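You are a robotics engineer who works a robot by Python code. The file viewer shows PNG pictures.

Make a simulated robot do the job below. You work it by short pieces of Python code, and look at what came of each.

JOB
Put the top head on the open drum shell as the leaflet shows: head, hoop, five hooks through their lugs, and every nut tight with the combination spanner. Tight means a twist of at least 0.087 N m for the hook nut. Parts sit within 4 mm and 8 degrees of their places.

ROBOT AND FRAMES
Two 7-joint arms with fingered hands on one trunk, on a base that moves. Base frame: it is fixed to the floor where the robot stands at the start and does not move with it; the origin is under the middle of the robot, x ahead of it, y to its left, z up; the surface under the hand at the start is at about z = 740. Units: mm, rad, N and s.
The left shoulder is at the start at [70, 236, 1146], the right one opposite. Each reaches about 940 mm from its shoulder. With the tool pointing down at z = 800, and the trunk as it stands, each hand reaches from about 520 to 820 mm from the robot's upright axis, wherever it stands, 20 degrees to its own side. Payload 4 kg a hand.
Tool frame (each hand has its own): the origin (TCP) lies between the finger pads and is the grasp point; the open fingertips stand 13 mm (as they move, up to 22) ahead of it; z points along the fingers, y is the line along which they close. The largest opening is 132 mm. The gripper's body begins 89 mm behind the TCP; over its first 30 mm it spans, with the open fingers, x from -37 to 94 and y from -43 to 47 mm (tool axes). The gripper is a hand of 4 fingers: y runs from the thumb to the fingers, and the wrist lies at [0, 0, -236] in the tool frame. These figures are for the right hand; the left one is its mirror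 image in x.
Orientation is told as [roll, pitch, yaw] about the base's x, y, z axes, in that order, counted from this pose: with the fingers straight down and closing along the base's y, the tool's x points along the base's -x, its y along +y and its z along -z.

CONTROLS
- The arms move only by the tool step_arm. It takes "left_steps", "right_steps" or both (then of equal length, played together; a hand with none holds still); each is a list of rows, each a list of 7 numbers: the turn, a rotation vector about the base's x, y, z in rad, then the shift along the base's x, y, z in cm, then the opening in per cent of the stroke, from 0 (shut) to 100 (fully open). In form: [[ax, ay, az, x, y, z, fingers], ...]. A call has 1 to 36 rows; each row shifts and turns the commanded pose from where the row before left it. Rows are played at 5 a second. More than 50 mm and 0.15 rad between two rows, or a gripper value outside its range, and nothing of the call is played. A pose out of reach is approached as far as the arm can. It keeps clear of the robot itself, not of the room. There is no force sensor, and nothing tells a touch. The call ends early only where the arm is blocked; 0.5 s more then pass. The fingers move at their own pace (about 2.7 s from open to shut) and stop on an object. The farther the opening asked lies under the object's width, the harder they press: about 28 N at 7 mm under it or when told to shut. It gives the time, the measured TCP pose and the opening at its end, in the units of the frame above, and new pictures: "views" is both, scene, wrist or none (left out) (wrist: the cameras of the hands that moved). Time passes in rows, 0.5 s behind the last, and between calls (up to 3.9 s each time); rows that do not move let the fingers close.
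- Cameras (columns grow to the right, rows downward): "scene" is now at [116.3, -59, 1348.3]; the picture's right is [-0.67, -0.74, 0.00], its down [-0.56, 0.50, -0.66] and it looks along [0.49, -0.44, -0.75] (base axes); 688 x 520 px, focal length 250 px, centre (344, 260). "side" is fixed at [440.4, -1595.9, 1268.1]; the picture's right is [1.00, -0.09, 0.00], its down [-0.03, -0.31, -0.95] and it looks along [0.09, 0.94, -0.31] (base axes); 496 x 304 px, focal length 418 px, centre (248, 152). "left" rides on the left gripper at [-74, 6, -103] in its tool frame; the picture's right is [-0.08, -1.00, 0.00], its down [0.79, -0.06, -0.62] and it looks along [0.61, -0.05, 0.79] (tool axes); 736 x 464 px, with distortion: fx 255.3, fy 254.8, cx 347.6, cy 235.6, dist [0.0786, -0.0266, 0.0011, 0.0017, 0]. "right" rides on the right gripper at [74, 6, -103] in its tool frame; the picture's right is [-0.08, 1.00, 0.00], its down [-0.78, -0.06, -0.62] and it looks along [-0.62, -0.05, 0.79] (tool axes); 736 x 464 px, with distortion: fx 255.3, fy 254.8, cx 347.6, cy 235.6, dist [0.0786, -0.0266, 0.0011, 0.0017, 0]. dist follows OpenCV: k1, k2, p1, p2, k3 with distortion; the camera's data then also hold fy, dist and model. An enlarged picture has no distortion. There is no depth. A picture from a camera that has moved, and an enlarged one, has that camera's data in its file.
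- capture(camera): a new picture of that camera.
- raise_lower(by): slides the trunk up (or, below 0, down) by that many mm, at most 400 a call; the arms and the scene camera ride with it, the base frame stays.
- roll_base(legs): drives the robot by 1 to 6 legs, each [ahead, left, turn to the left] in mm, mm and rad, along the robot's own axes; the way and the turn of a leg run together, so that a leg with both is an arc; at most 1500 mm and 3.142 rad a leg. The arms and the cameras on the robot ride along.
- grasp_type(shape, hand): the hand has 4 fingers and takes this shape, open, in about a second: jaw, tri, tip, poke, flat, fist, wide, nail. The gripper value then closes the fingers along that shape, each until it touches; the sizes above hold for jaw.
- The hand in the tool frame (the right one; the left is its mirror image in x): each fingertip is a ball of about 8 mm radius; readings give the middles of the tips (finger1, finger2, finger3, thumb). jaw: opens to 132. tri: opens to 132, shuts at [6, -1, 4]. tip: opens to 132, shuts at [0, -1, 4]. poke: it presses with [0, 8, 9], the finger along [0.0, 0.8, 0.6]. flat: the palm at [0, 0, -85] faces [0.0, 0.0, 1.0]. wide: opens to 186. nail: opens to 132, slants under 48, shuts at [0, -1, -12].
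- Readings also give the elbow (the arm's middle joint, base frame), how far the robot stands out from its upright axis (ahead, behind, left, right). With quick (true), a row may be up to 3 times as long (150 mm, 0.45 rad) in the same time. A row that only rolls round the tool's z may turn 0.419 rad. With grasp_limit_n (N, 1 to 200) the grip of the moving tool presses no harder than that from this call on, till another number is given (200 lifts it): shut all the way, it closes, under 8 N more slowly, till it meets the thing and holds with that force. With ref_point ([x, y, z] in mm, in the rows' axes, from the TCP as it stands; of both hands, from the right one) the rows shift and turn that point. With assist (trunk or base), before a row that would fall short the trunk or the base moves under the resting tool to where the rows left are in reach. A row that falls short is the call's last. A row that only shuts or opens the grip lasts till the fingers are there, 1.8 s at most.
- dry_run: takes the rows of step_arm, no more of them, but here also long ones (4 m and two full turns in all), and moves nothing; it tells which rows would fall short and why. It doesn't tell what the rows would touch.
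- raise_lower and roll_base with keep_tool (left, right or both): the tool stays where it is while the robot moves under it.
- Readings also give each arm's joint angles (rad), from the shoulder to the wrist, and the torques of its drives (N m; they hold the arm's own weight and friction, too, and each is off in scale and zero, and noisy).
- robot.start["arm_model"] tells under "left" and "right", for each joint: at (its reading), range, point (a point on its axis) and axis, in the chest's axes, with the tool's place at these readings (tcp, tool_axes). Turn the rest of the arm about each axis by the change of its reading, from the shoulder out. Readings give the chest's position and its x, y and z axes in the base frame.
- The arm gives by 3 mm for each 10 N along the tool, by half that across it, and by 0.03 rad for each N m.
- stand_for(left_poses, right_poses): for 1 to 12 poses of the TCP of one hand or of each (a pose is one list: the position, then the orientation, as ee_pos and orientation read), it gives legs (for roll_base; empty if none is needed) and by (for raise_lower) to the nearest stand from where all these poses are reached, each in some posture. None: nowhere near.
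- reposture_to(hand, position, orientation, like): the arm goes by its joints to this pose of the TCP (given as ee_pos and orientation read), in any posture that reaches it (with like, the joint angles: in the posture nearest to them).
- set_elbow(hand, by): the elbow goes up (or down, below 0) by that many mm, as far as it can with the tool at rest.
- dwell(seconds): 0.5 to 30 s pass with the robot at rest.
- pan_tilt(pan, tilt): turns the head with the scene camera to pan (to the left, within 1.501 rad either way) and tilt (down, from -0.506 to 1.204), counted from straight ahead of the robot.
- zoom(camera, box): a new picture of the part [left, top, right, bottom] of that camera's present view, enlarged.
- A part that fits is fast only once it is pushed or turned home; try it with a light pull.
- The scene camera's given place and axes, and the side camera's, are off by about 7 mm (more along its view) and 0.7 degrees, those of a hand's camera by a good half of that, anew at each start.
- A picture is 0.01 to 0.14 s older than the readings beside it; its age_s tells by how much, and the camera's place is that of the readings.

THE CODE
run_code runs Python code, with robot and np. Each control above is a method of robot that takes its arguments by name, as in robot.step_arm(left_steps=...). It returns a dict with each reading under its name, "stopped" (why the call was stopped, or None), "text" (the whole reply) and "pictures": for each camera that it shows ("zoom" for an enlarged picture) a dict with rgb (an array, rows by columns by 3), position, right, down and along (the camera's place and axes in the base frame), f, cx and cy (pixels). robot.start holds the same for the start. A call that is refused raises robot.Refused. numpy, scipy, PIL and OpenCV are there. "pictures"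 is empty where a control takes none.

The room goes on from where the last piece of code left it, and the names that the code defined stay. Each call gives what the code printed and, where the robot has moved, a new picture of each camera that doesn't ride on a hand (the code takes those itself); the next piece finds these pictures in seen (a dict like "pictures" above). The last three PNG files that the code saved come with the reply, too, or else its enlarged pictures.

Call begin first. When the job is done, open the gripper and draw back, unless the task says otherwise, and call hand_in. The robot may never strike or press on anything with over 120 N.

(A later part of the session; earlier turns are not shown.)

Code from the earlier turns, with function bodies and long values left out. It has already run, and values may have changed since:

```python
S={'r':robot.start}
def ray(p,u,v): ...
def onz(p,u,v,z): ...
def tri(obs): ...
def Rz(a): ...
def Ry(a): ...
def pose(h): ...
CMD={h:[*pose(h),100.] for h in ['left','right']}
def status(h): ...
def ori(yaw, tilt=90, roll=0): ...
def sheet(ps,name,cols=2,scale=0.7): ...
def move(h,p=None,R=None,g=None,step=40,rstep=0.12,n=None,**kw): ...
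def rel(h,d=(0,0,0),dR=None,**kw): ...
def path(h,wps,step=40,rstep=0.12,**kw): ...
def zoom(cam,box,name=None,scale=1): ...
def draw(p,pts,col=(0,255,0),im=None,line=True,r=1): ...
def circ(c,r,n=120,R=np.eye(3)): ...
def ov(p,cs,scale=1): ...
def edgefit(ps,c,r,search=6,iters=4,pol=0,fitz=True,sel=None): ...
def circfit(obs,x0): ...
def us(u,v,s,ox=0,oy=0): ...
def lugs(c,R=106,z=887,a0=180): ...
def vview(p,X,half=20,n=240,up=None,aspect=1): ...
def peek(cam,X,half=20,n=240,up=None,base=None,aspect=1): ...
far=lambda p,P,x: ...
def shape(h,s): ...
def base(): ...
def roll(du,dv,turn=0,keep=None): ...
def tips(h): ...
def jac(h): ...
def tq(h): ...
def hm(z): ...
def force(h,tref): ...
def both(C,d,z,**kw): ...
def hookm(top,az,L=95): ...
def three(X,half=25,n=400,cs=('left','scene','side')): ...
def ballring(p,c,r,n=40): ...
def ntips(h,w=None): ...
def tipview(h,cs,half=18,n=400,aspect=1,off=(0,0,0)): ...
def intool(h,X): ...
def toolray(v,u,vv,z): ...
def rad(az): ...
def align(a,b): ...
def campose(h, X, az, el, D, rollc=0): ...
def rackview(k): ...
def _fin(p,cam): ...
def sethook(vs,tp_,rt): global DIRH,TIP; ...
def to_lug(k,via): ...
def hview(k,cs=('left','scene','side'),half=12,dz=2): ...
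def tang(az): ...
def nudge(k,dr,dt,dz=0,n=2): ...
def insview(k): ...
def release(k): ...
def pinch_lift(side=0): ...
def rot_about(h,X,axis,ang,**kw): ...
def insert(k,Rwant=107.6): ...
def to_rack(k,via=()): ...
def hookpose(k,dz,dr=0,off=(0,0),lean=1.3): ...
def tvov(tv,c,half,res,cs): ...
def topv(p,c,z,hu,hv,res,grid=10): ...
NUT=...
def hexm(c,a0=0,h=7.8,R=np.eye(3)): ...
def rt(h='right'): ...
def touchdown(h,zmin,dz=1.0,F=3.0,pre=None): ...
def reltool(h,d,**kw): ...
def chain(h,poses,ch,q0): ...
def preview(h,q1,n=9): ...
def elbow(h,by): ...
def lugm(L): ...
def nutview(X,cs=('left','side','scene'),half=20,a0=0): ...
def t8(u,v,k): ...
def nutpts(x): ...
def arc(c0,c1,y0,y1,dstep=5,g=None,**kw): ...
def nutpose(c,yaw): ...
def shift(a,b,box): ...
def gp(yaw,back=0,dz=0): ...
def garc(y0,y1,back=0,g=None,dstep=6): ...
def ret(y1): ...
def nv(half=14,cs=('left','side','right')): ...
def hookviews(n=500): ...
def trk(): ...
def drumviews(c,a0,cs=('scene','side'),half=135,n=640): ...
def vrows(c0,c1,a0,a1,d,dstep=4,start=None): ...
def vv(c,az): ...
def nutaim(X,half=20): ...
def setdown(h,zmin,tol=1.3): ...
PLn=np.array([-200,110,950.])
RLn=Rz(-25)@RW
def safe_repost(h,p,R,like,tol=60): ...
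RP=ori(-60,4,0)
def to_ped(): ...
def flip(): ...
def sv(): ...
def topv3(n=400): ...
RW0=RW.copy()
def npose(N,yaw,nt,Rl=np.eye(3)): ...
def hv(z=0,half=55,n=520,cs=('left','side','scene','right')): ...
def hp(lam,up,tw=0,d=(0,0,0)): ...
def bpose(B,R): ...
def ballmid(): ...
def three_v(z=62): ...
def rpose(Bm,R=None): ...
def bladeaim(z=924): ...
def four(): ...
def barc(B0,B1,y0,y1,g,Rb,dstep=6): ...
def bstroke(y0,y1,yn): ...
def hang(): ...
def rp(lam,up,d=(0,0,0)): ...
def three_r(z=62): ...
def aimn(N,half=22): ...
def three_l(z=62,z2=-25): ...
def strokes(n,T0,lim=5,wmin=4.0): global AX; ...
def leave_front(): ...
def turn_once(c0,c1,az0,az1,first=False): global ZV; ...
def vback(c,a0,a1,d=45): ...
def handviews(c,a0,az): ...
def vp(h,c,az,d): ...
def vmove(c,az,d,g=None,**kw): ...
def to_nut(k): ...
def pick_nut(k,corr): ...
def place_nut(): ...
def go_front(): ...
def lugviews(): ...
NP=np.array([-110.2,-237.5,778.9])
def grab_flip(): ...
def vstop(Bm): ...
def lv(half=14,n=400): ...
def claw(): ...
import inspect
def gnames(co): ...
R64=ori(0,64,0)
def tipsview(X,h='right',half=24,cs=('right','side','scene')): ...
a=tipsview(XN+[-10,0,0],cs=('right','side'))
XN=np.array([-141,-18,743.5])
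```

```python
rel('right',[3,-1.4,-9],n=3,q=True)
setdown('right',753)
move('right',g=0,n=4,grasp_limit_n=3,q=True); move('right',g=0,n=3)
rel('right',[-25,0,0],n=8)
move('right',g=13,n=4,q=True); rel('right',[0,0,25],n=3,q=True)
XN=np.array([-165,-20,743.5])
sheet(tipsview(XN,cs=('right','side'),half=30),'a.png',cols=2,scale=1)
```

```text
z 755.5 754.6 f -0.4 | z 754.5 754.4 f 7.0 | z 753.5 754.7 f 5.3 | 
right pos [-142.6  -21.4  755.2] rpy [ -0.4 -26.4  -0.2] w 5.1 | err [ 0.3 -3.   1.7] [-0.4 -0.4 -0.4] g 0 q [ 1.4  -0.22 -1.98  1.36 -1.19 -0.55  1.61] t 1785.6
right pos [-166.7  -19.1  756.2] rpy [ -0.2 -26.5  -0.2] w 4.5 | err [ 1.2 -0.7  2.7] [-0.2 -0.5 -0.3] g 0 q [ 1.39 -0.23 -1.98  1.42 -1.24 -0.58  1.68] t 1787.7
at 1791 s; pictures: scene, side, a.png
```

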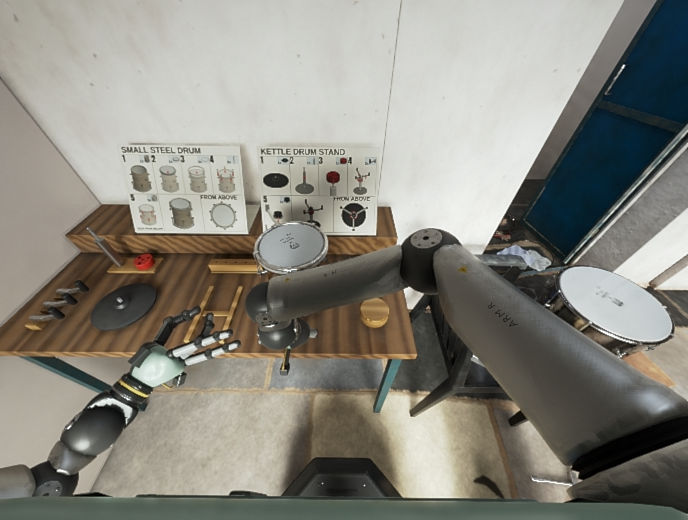

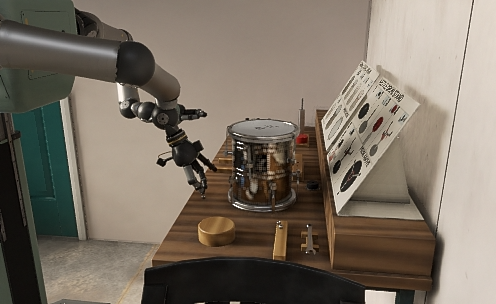

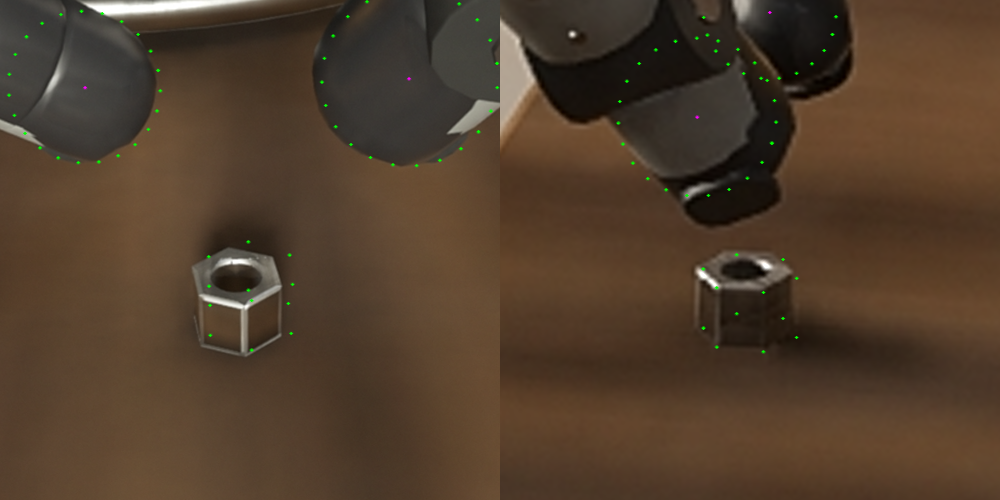

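```python
print(NUT)
XN=np.array([-165.5,-18.6,743.5])
move('right',[-172,-20,800],ori(10,90,0),step=20,rstep=0.1,q=True)
shape('right','nail'); move('right',g=15,n=8,q=True)
move('right',XN+[-1.2,0.7,12],step=15)
sheet(nutaim(XN)[:2]+[peek('side',[-130,-10,860],110,450)],'a.png',cols=3,scale=1)
```

```text
[array([  73.4, -301.4,  759.6]), array([  70.3, -266.6,  759.6]), array([  74.3, -229.6,  759.6]), array([  74.8, -199.4,  759.6]), array([  68.4, -179.2,  759.6])]
right pos [-166.   -18.3  754.5] rpy [-0.1 -0.2  9.8] w 20.3 | err [ 0.7 -0.4 -1. ] [-0.1 -0.2 -0.2] g 15 q [ 1.41 -0.24 -1.92  1.09 -1.22  0.    1.18] t 1798.5
at 1798 s; pictures: scene, side, a.png
```

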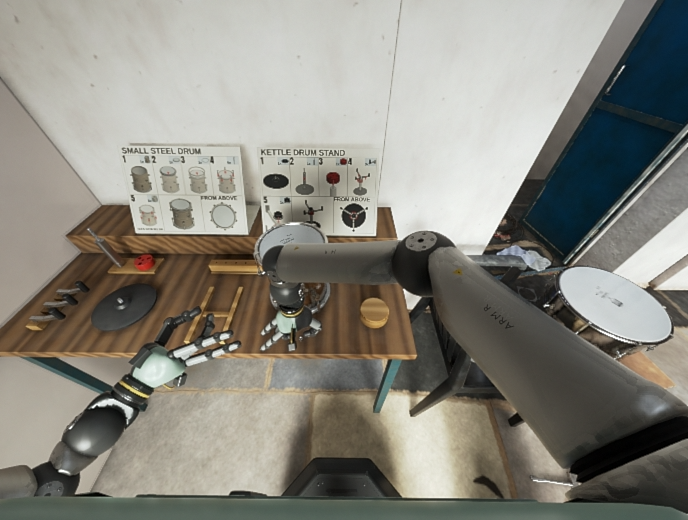

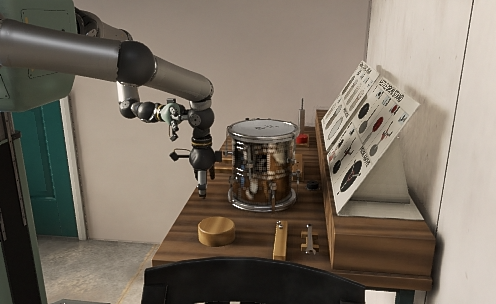

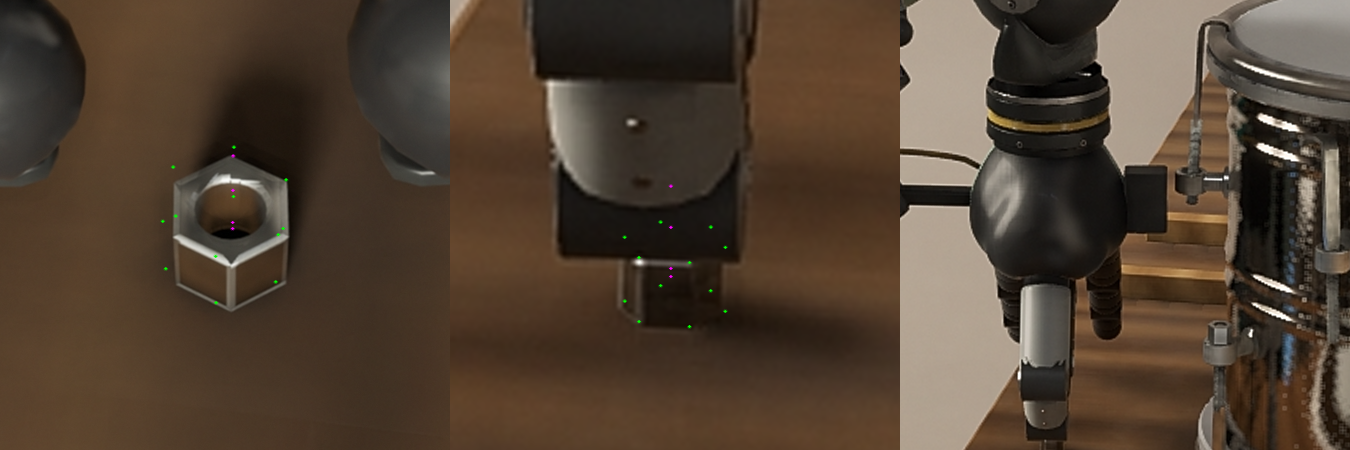

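```python
rel('right',[0,0,-14],n=3,q=True); setdown('right',734.4); rel('right',[0,0,0.5],n=1,q=True)
move('right',g=0,n=4,grasp_limit_n=5); rel('right',[0,0,8],n=2,q=True); rel('right',[-4,0,8],n=2)
p_,R_=pose('right'); sheet(nutaim(p_+[0.5,0.5,7.5])[:2],'a.png',cols=2,scale=1)
```

```text
z 740.5 739.6 f 1.1 | z 739.5 739.2 f -0.0 | z 738.5 738.8 f 0.0 | z 737.5 737.9 f -0.3 | z 736.5 738.1 f 3.3 | z 735.5 737.8 f 6.7 | z 734.5 737.6 f 8.1 | 
right pos [-168.3  -18.   736.6] rpy [ 0.3 -0.2  9.9] w 9.1 | err [-1.6 -0.1  1.6] [ 0.4 -0.1 -0.1] g 0 q [ 1.38 -0.25 -1.94  1.04 -1.19 -0.01  1.16] t 1804.5
right pos [-172.   -19.1  749.6] rpy [ 0.1 -0.2  9.9] w 6.5 | err [-1.3 -1.2 -1.4] [ 0.1 -0.2 -0.1] g 0 q [ 1.4  -0.24 -1.92  1.09 -1.22 -0.02  1.19] t 1806.2
at 1806 s; pictures: scene, side, a.png
```

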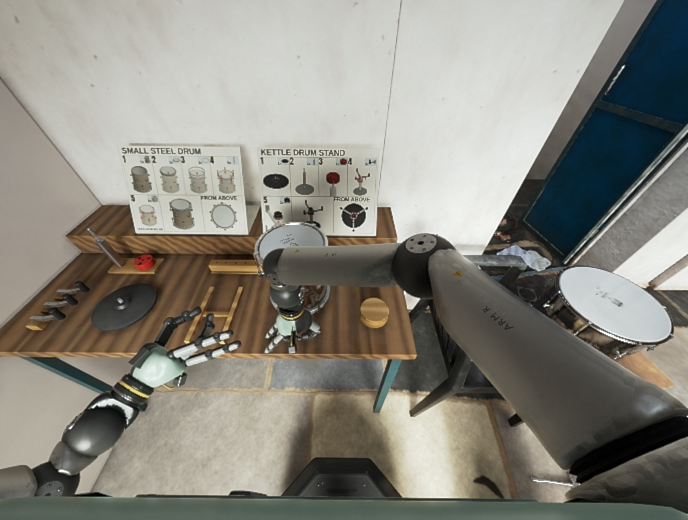

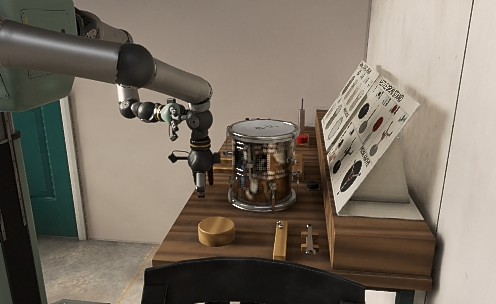

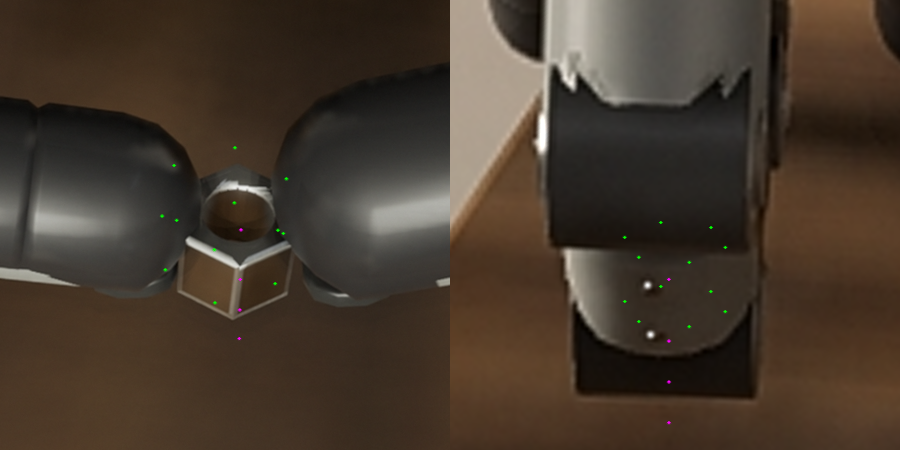

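```python
RV=ori(0,90,0)
path('right',[([-180,-50,775],None,None),([-172,-130,800],RV,None),([-150,-220,800],None,None),([-110.2,-236.8,800],None,None),([-110.2,-236.8,776],None,None,4)],step=22)
setdown('right',771)
rel('right',[0,0,1],n=1,q=True); move('right',g=15,n=5,q=True); rel('right',[0,0,25],n=3,q=True)
sheet([ov(v,[hexm(NP,0)]) for v in (peek('right',NP,14,450),peek('side',NP,14,450))],'a.png',cols=2,scale=1)
```

```text
right pos [-112.8 -237.6  775.2] rpy [-0.2 -0.1  0.1] w 6.4 | err [-2.6 -0.8 -0.8] [-0.2 -0.1  0.1] g 0 q [ 1.55  0.31 -2.    1.48 -1.14  0.02  1.18] t 1810.0
z 775.0 775.1 f 0.9 | z 774.0 774.9 f 0.4 | z 773.0 774.2 f 1.3 | z 772.0 773.7 f 2.7 | z 771.0 772.8 f 4.7 |
at 1816 s; pictures: scene, side, a.png
```

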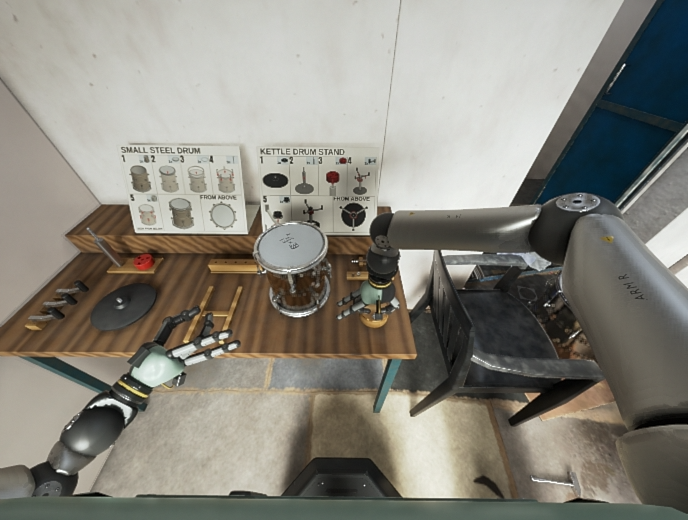

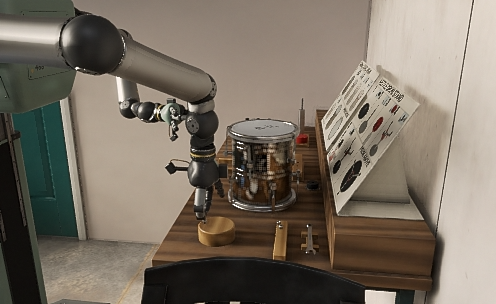

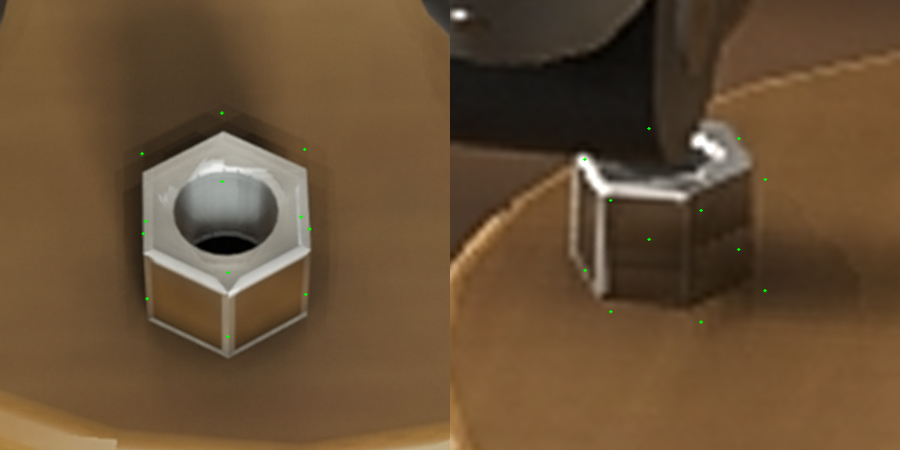

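```python
rel('right',[0,0,70],step=30,q=True)
move('right',[-70,-270,950],ori(25,75),g=22,step=30,rstep=0.1,q=True); move('right',[10,-290,1030],ori(55,55),step=30,rstep=0.1)
shape('right','tip'); move('right',g=0,n=8,q=True,grasp_limit_n=30)
RW=RW0
move('left',PLn,RLn,g=15,step=30,rstep=0.1)
move('left',[-175,0,880],RW,step=30)
to_ped()
sheet(nutview(NP)[1],'a.png',cols=3,scale=1)
```

```text
right pos [   8.9 -291.7 1029.5] rpy [ -0.2 -35.3  55. ] w 27.0 | err [-1.1 -1.7 -0.5] [ 0.1 -0.3 -0.2] g 22 q [ 1.94  0.79 -1.94  1.66 -0.8   0.27  0.05] t 1820.3
left pos [-199.7  110.9  951.4] rpy [-177.6   85.8  -22.8] w 19.1 | err [0.3 0.9 1.4] [ 0.1 -0.2 -0.2] g 15 q [-0.46  1.3  -0.66  2.24  0.86  0.18 -0.83] t 1829.9
left pos [-173.9   -1.1  879.3] rpy [-176.7   85.9    3.2] w 19.1 | err [ 1.1 -1.1 -0.7] [ 0.2 -0.  -0.1] g 15 q [-0.29  0.46 -0.86  2.05  0.95  0.06 -1.49] t 1831.5
left pos [-126.2 -209.   821.2] rpy [ -2.3 -85.9 -57.6] w 19.1 | err [ 1.4 -1.7 -0.1] [-0.   0.2  0.2] g 15 q [ 0.1   0.41 -0.63  1.66 -0.41  0.15  1.9 ] t 1838.0
left pos [-111.5 -234.8  793. ] rpy [  0.2 -85.8 -59.8] w 19.1 | err [ 0.4 -1.3 -0.2] [0.2 0.1 0.4] g 15 q [ 0.16  0.32 -0.67  1.5  -0.39  0.19  1.84] t 1839.3
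at 1839 s; pictures: scene, side, a.png
```

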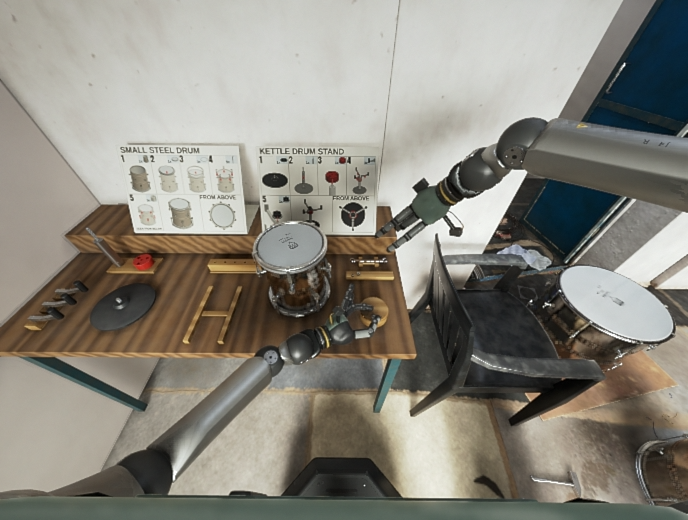

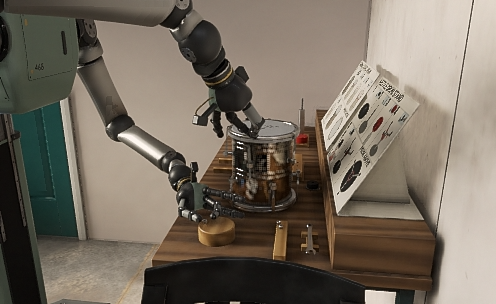

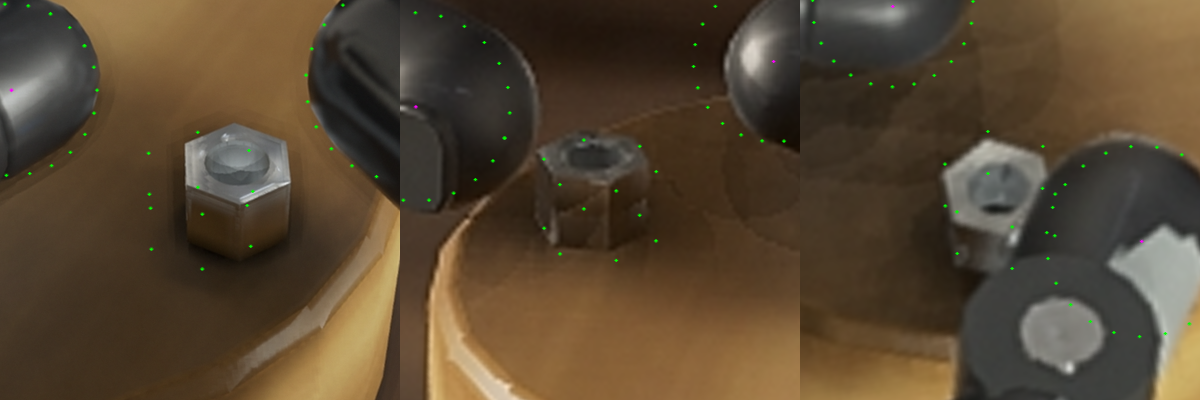

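```python
reltool('left',[0,-3.2,1.5],n=2,q=True)
p_=CMD['left'][0]; move('left',[p_[0],p_[1],786],n=3,q=True)
setdown('left',782.5); status('left')
sheet(nutview(NP)[1],'a.png',cols=3,scale=1)
```

```text
z 785.0 785.1 f 0.3 | z 784.0 785.4 f 1.4 | z 783.0 785.1 f 2.5 | 
left pos [-113.4 -238.8  785.1] rpy [  0.3 -85.8 -59.8] w 19.3 | err [ 0.6 -2.4  2.1] [0.2 0.1 0.6] g 15 q [ 0.16  0.31 -0.68  1.47 -0.39  0.21  1.82] t 1842.6
at 1843 s; pictures: scene, side, a.png
```

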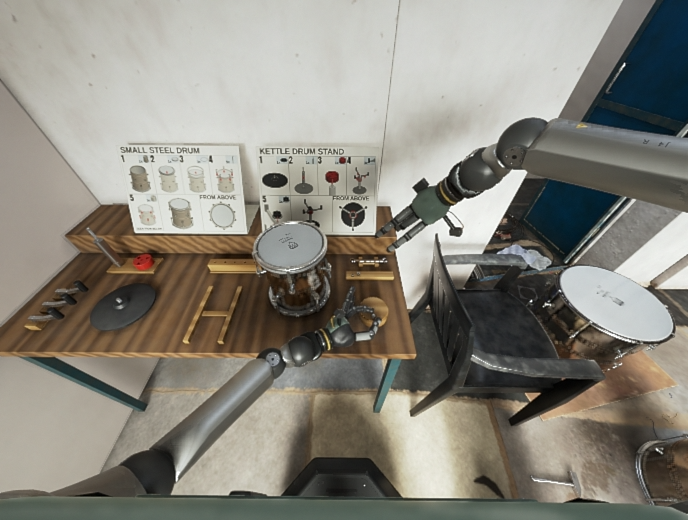

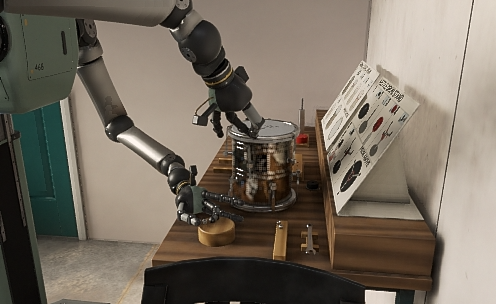

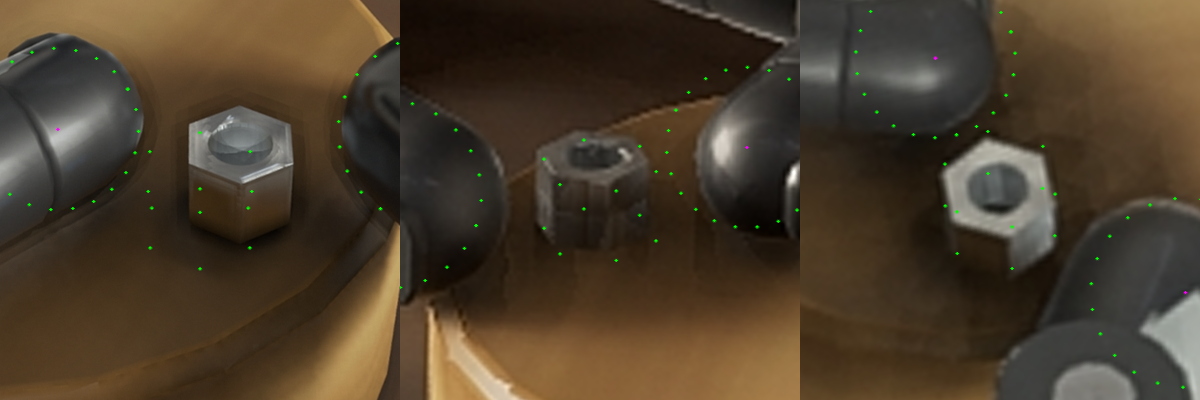

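```python
rel('left',[0,0,-1],n=1,q=True)
sheet(grab_flip(),'a.png',cols=4,scale=1)
```

```text
left pos [-112.3 -237.3  795.9] rpy [  0.  -85.8 -59.6] w 0.0 | err [ 1.7 -0.9 -0.1] [0.2 0.1 0.4] g 0 q [ 0.16  0.33 -0.69  1.52 -0.37  0.18  1.85] t 1847.0
gap -1.0
at 1847 s; pictures: scene, side, a.png
```

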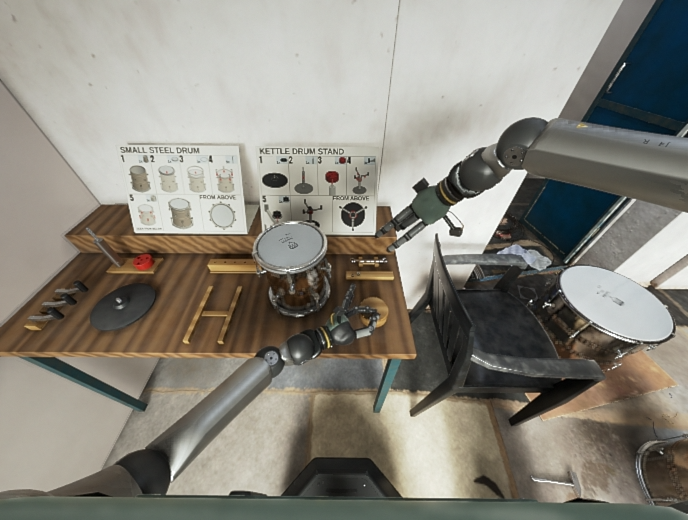

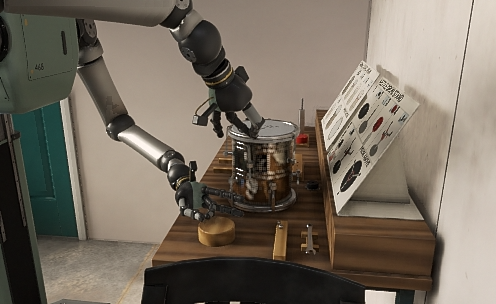

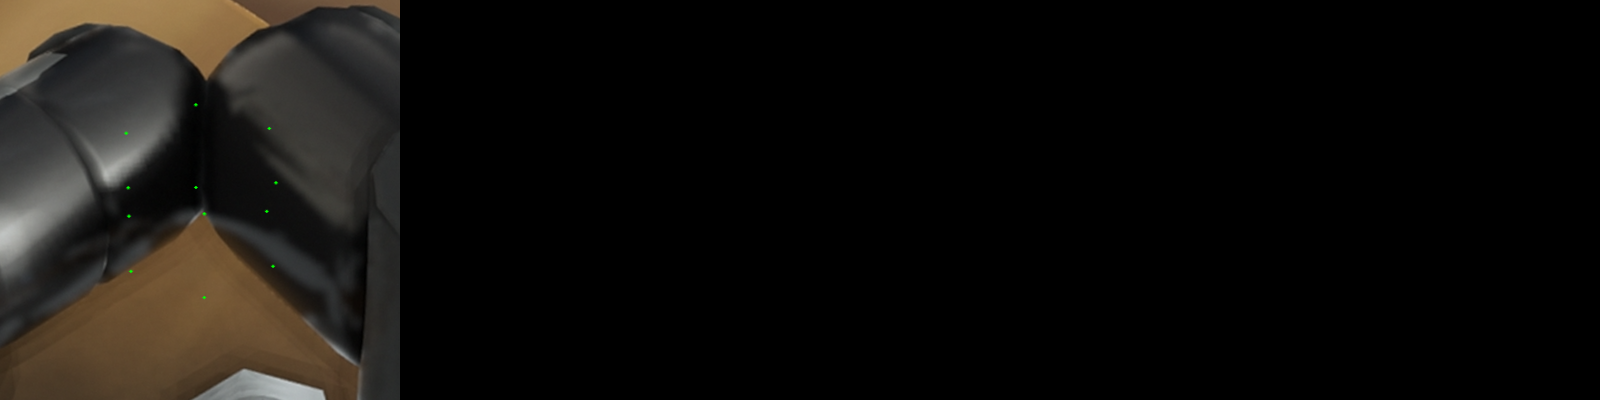

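```python
move('left',g=15,n=5,q=True); status('left')
sheet(nutview(NP)[1],'a.png',cols=3,scale=1)
```

```text
left pos [-112.4 -237.2  795.7] rpy [ -0.1 -85.8 -59.5] w 19.4 | err [ 1.6 -0.9 -0.3] [0.2 0.1 0.4] g 15 q [ 0.16  0.33 -0.69  1.52 -0.37  0.18  1.85] t 1848.9
at 1849 s; pictures: scene, side, a.png
```

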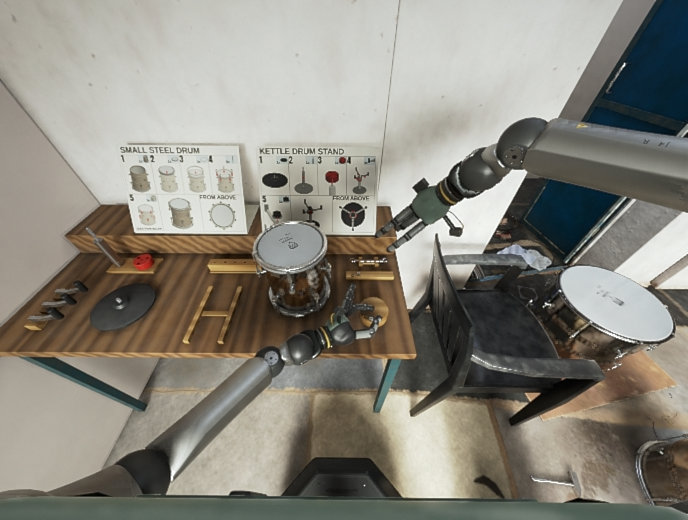

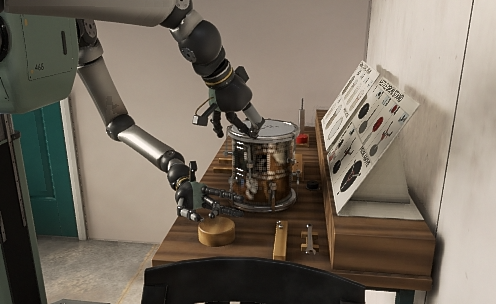

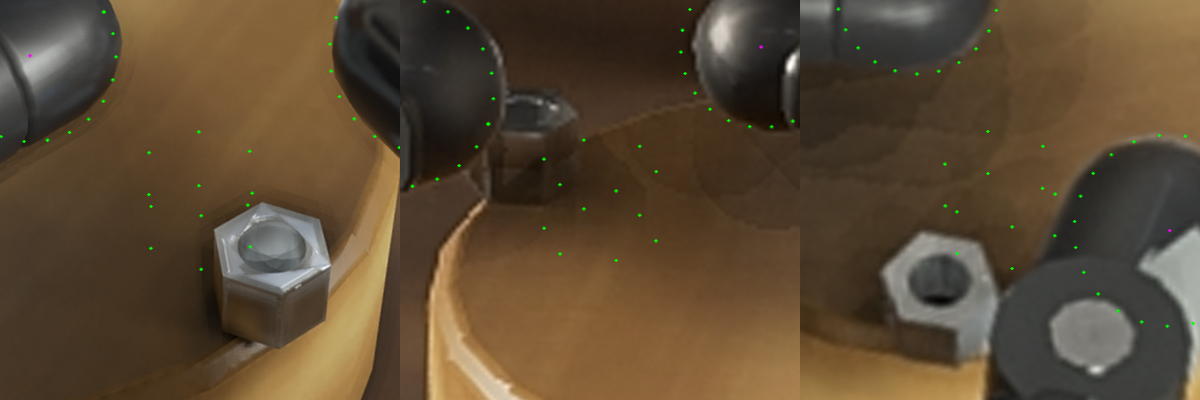

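```python
vs,_=nutview(NP)
X_,e_=tri([(vs[0],(272,246)),(vs[1],(131,110)),(vs[2],(135,278))]) if len(inspect.signature(ray).parameters)==2 else tri([(vs[0],272,246),(vs[1],131,110),(vs[2],135,278)])
print(X_,e_)
for v,uvs in ((vs[0],[(214,228),(263,203),(320,219),(330,262),(277,290),(219,273)]),(vs[2],[(81,272),(118,229),(177,240),(197,291),(159,331),(101,321)])):
    Q_=np.array([onz(v,uv,783) if len(inspect.signature(onz).parameters)==3 else onz(v,*uv,783) for uv in uvs]); m_=Q_.mean(0); an=np.degrees(np.arctan2(*(Q_-m_)[:,1::-1].T)); print(m_.round(1),np.degrees(np.angle(np.exp(6j*np.radians(an)).mean()))/6)
```

```text
[-120.538 -229.638  784.108] [1.578 1.32  1.039]
[-120.7 -232.1  783. ] 4.878449290123526
[-120.8 -229.1  783. ] 7.800507301998259
at 1849 s; pictures: 4390_zoom.png, 4392_zoom.png, 4394_zoom.png
```

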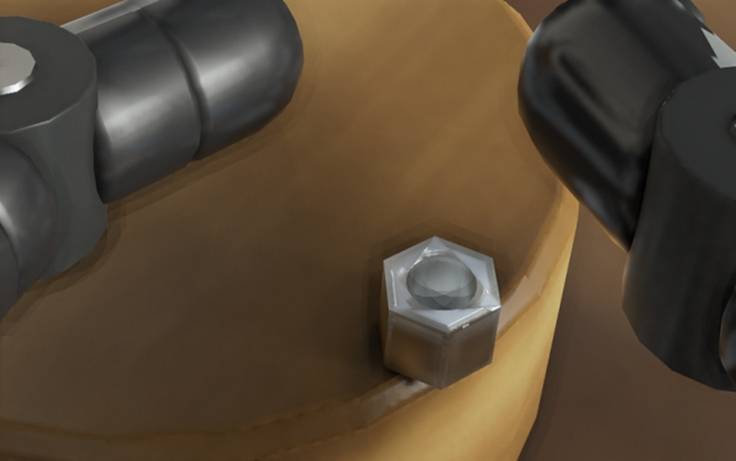

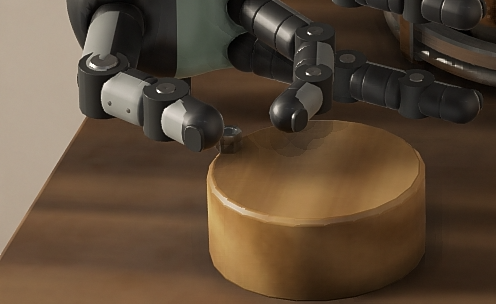

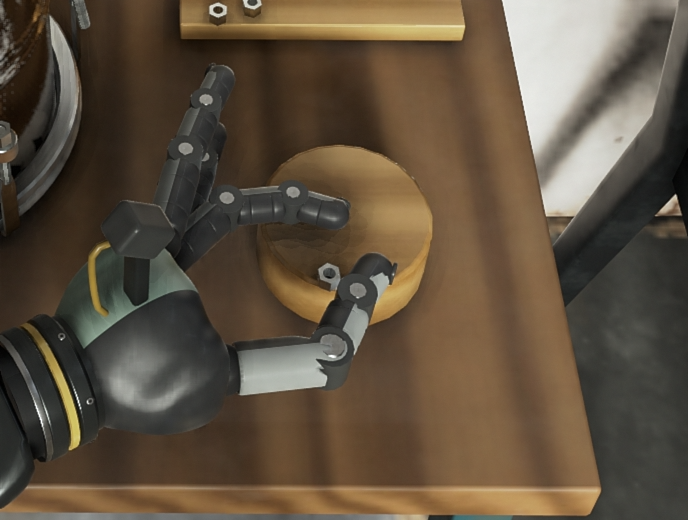

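```python
XN=np.array([-120.7,-232.1,778.9]); RP6=Rz(6)@RP
e_=pose('left')[0]-CMD['left'][0]
p_=XN-RP6@np.array([0,-1.8,5.2]); p_[2]=792
move('left',p_-[e_[0],e_[1],0],RP6,step=6)
def nutv2(X,a0,cs=('left','side','scene'),half=20):
    T_=ntips('left'); vs=[peek(c,X,half,500) for c in cs]
    return [ov(v,[hexm(X,a0),ballring(v,T_[0],8,24),ballring(v,T_[1],9.3,24),T_]) for v in vs]
sheet(nutv2(XN,6),'a.png',cols=3,scale=1); print(ntips('left'),np.array(S['r']['left_fingertips']).round(1))
```

```text
left pos [-123.2 -227.3  791.1] rpy [  2.8 -85.8 -56.8] w 19.4 | err [ 0.7 -1.3 -0.9] [ 0.3 -0.  -0. ] g 15 q [ 0.07  0.32 -0.67  1.59 -0.27  0.13  1.81] t 1849.9
[[-106.279 -220.765  790.816]
 [-136.729 -242.142  790.728]] [[-22.7 101.6 -12.1]
 [  0.6  17.9   4.6]
 [ 23.2 102.9 -12.4]
 [  0.  -20.3   3.4]]
at 1850 s; pictures: scene, side, a.png
```

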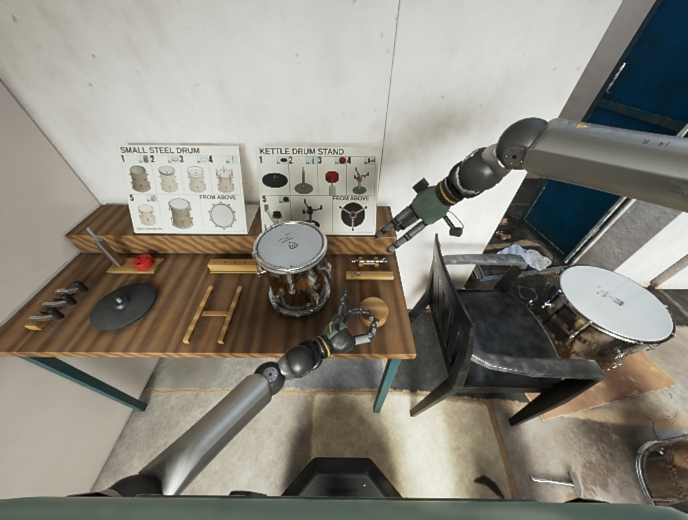

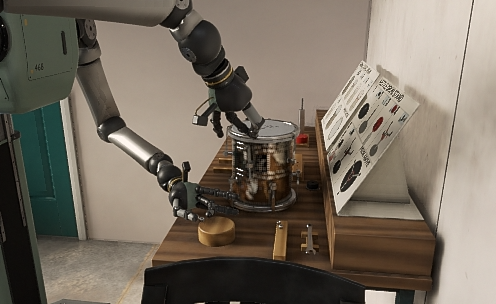

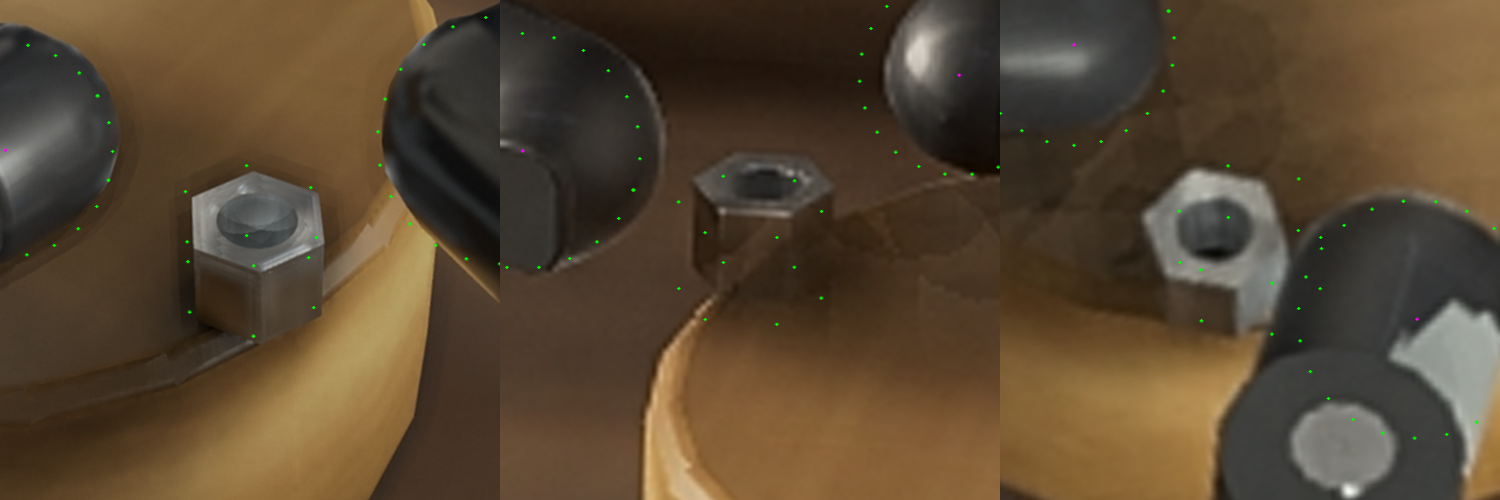

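```python
rel('left',[0,0,-6],n=2,q=True); setdown('left',782.9); move('left',g=10,n=3)
sheet(nutv2(XN,6),'a.png',cols=3,scale=1); print(ntips('left'),np.array(S['r']['left_fingertips']).round(1))
```

```text
z 785.0 785.9 f -0.2 | z 784.0 784.8 f -0.3 | z 783.0 783.0 f 1.5 | 
left pos [-123.7 -227.6  782.9] rpy [  2.9 -85.7 -56.6] w 10.6 | err [ 0.1 -1.6 -0.1] [ 0.4 -0.   0.2] g 10 q [ 0.07  0.31 -0.67  1.56 -0.27  0.16  1.8 ] t 1853.4
[[-110.396 -223.625  782.598]
 [-133.661 -239.924  782.537]] [[-22.7  91.3  -2.4]
 [ -0.2  11.    4.7]
 [ 22.8  90.8  -4. ]
 [ -0.7 -14.4   3.1]]
at 1853 s; pictures: scene, side, a.png
```

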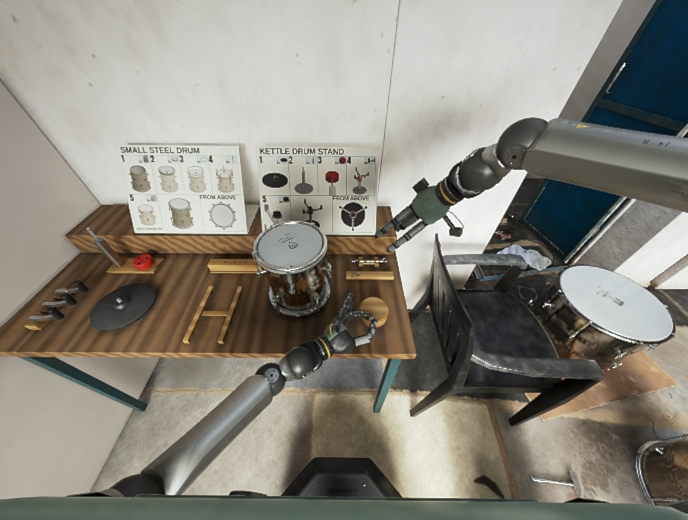

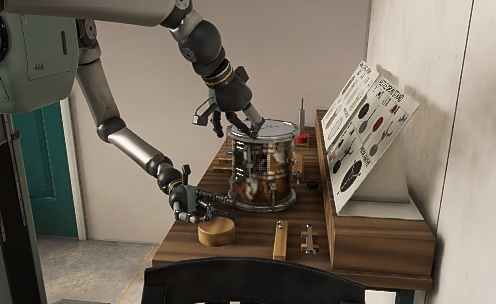

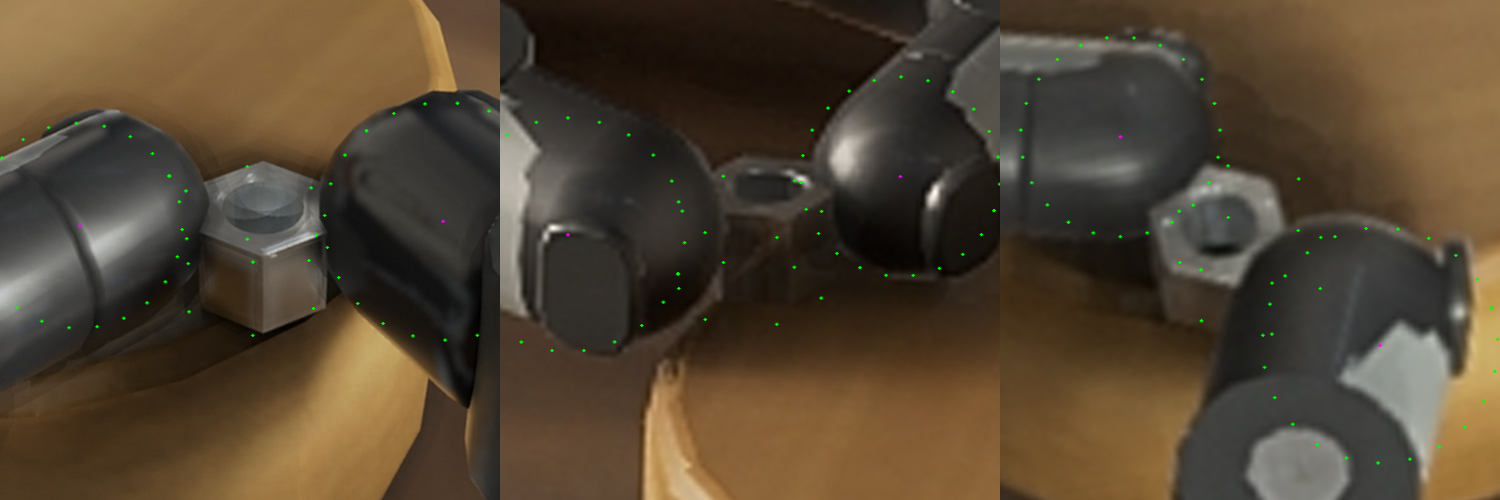

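```python
rel('left',[0,0,-0.8],n=1,q=True)
sheet(grab_flip(),'a.png',cols=4,scale=1)
```

```text
left pos [-122.6 -228.7  795.7] rpy [  2.2 -85.7 -56.1] w 7.3 | err [ 1.3 -2.7 -0.5] [0.4 0.1 0.1] g 0 q [ 0.06  0.32 -0.66  1.6  -0.28  0.12  1.81] t 1857.5
gap 6.6
left pos [-173.6  -10.2  874.1] rpy [-178.    85.7    1.7] w 7.3 | err [ 1.4 -0.2 -0.9] [ 0.1 -0.3 -0.2] g 0 q [-0.29  0.43 -0.85  2.02  0.92  0.08 -1.5 ] t 1863.9
[[-23.   94.4  -6.1]
 [ -0.1   9.5   4.7]
 [ 22.6  90.6  -3.1]
 [ -1.  -14.4   3.2]]
left pos [-133.5   -3.6  862.4] rpy [180.   85.8  -0.1] w 7.3 | err [ 1.5 -1.6  0.4] [-0.  -0.2 -0.1] g 0 q [-0.21  0.4  -0.81  1.92  0.87  0.05 -1.43] t 1865.0
at 1865 s; pictures: scene, side, a.png
```

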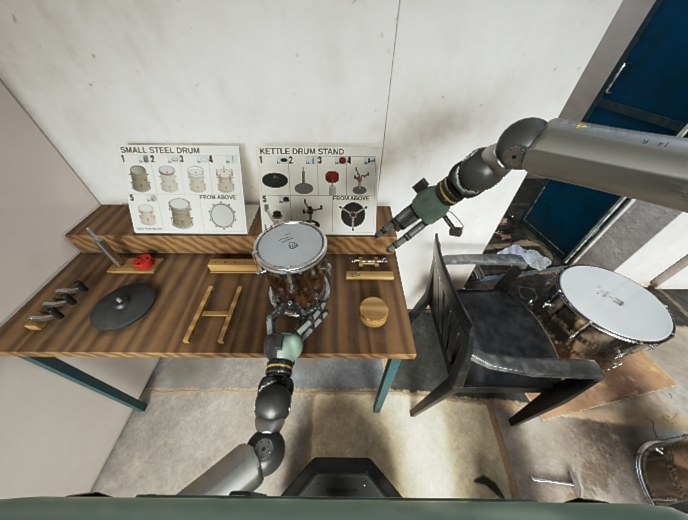

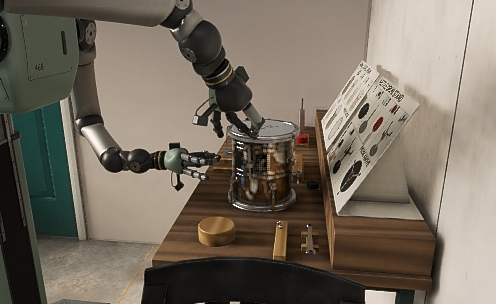

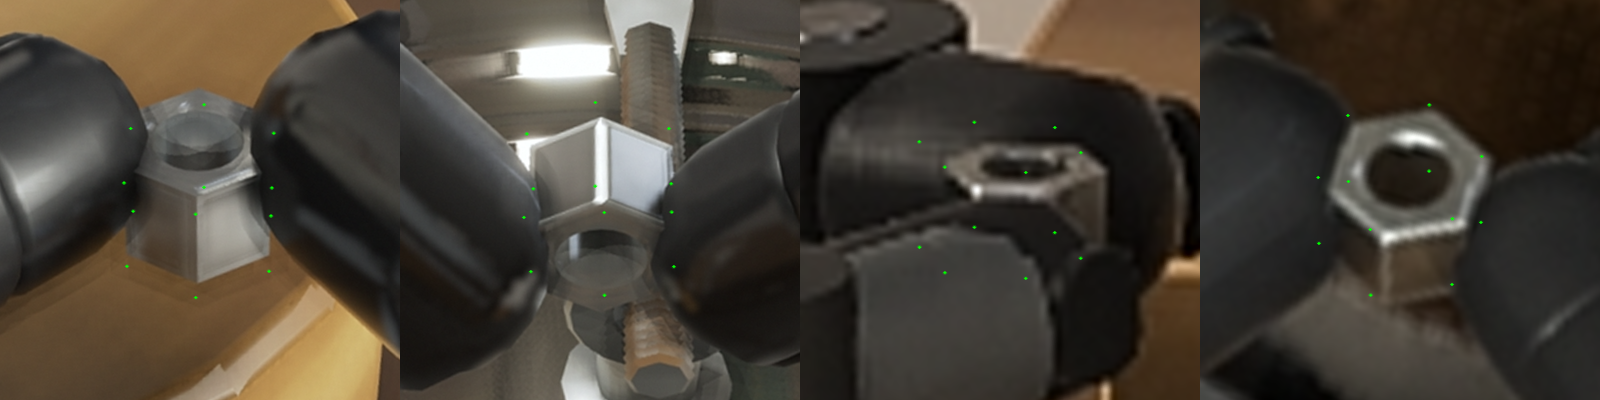

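```python
def vstop0(Bm):
    path('right',[([-150,-120,1020],ori(25,55,0),0),([-150,-20,995],ori(5,55,0),0),(*rpose(Bm+[-25,0,30]),0),(*rpose(Bm+[-10,0,6]),0),(*rpose(Bm+[-3,0,0]),0,3),(*rpose(Bm),0,2)],step=25,rstep=0.1)
Bm=np.array([-107.5,-5.3,930.])
vstop0(Bm)
sheet(bladeaim(930)+hookviews(400),'a.png',cols=3,scale=1)
```

```text
right pos [-112.    -4.4  932.5] rpy [ -0.1 -35.2   0. ] w 0.1 | err [-2.  -0.1 -1.1] [-0.1 -0.2 -0. ] g 0 q [ 1.94 -0.31 -2.02  1.58 -1.21 -0.24  1.9 ] t 1869.9
at 1870 s; pictures: scene, side, a.png
```

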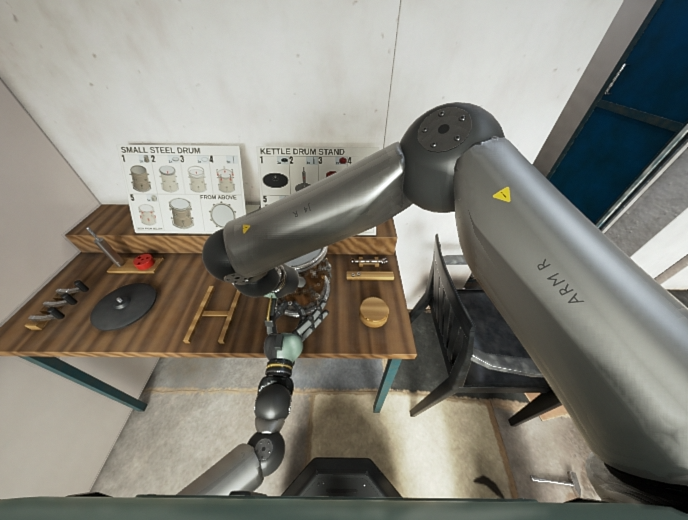

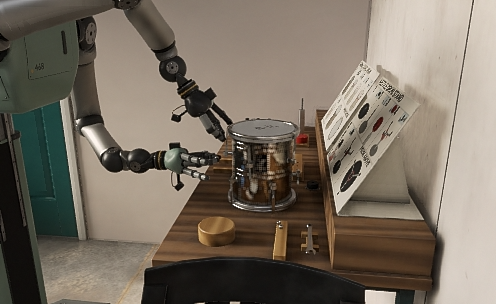

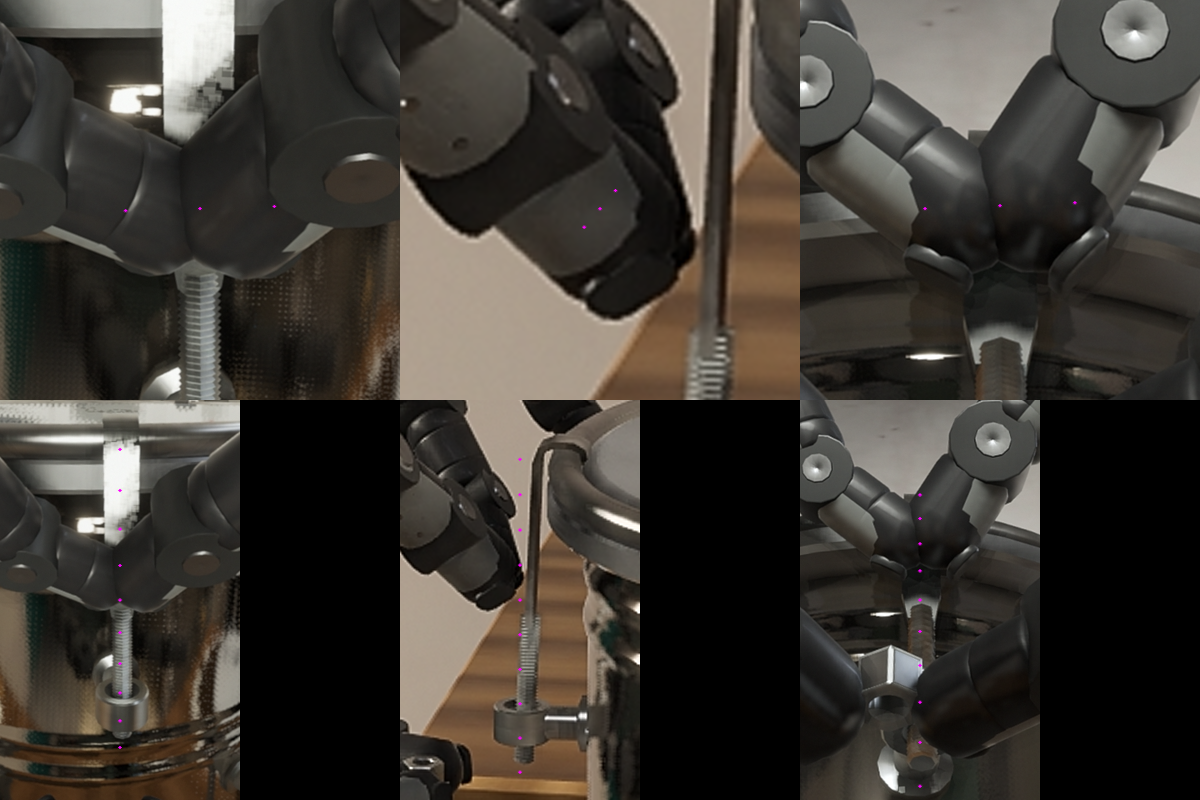

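```python
rel('right',[4.3,0,0],n=4)
NT=np.array([2.5,-1.6,5.0]); RW=Ry(2)@RW0
ROD=np.array([-97.0,-5.4,871.5])
c=np.array([-98.5,-5.4,865.0])
path('left',[(*nutpose(c+[-20,0,-3],-19),0,5),(*nutpose(c+[0,0,-2],-19),0,5),(*nutpose(c,-19),0,2)])
sheet(lv()+[claw()]+hookviews(400),'a.png',cols=4,scale=1)
```

```text
right pos [-109.4   -4.1  932. ] rpy [ -0.2 -35.1   0.1] w 0.1 | err [-3.7  0.2 -1.6] [-0.1 -0.1 -0. ] g 0 q [ 1.94 -0.31 -2.02  1.57 -1.2  -0.24  1.88] t 1871.0
left pos [-102.5   -5.9  862.4] rpy [-178.9   87.7  -18. ] w 7.3 | err [ 2.2 -1.3  0. ] [-0.  -0.3 -0.1] g 0 q [-0.09  0.67 -0.79  1.92  0.57  0.02 -1.13] t 1874.2
nut [-97.3  -5.9 865.1]
at 1874 s; pictures: scene, side, a.png
```

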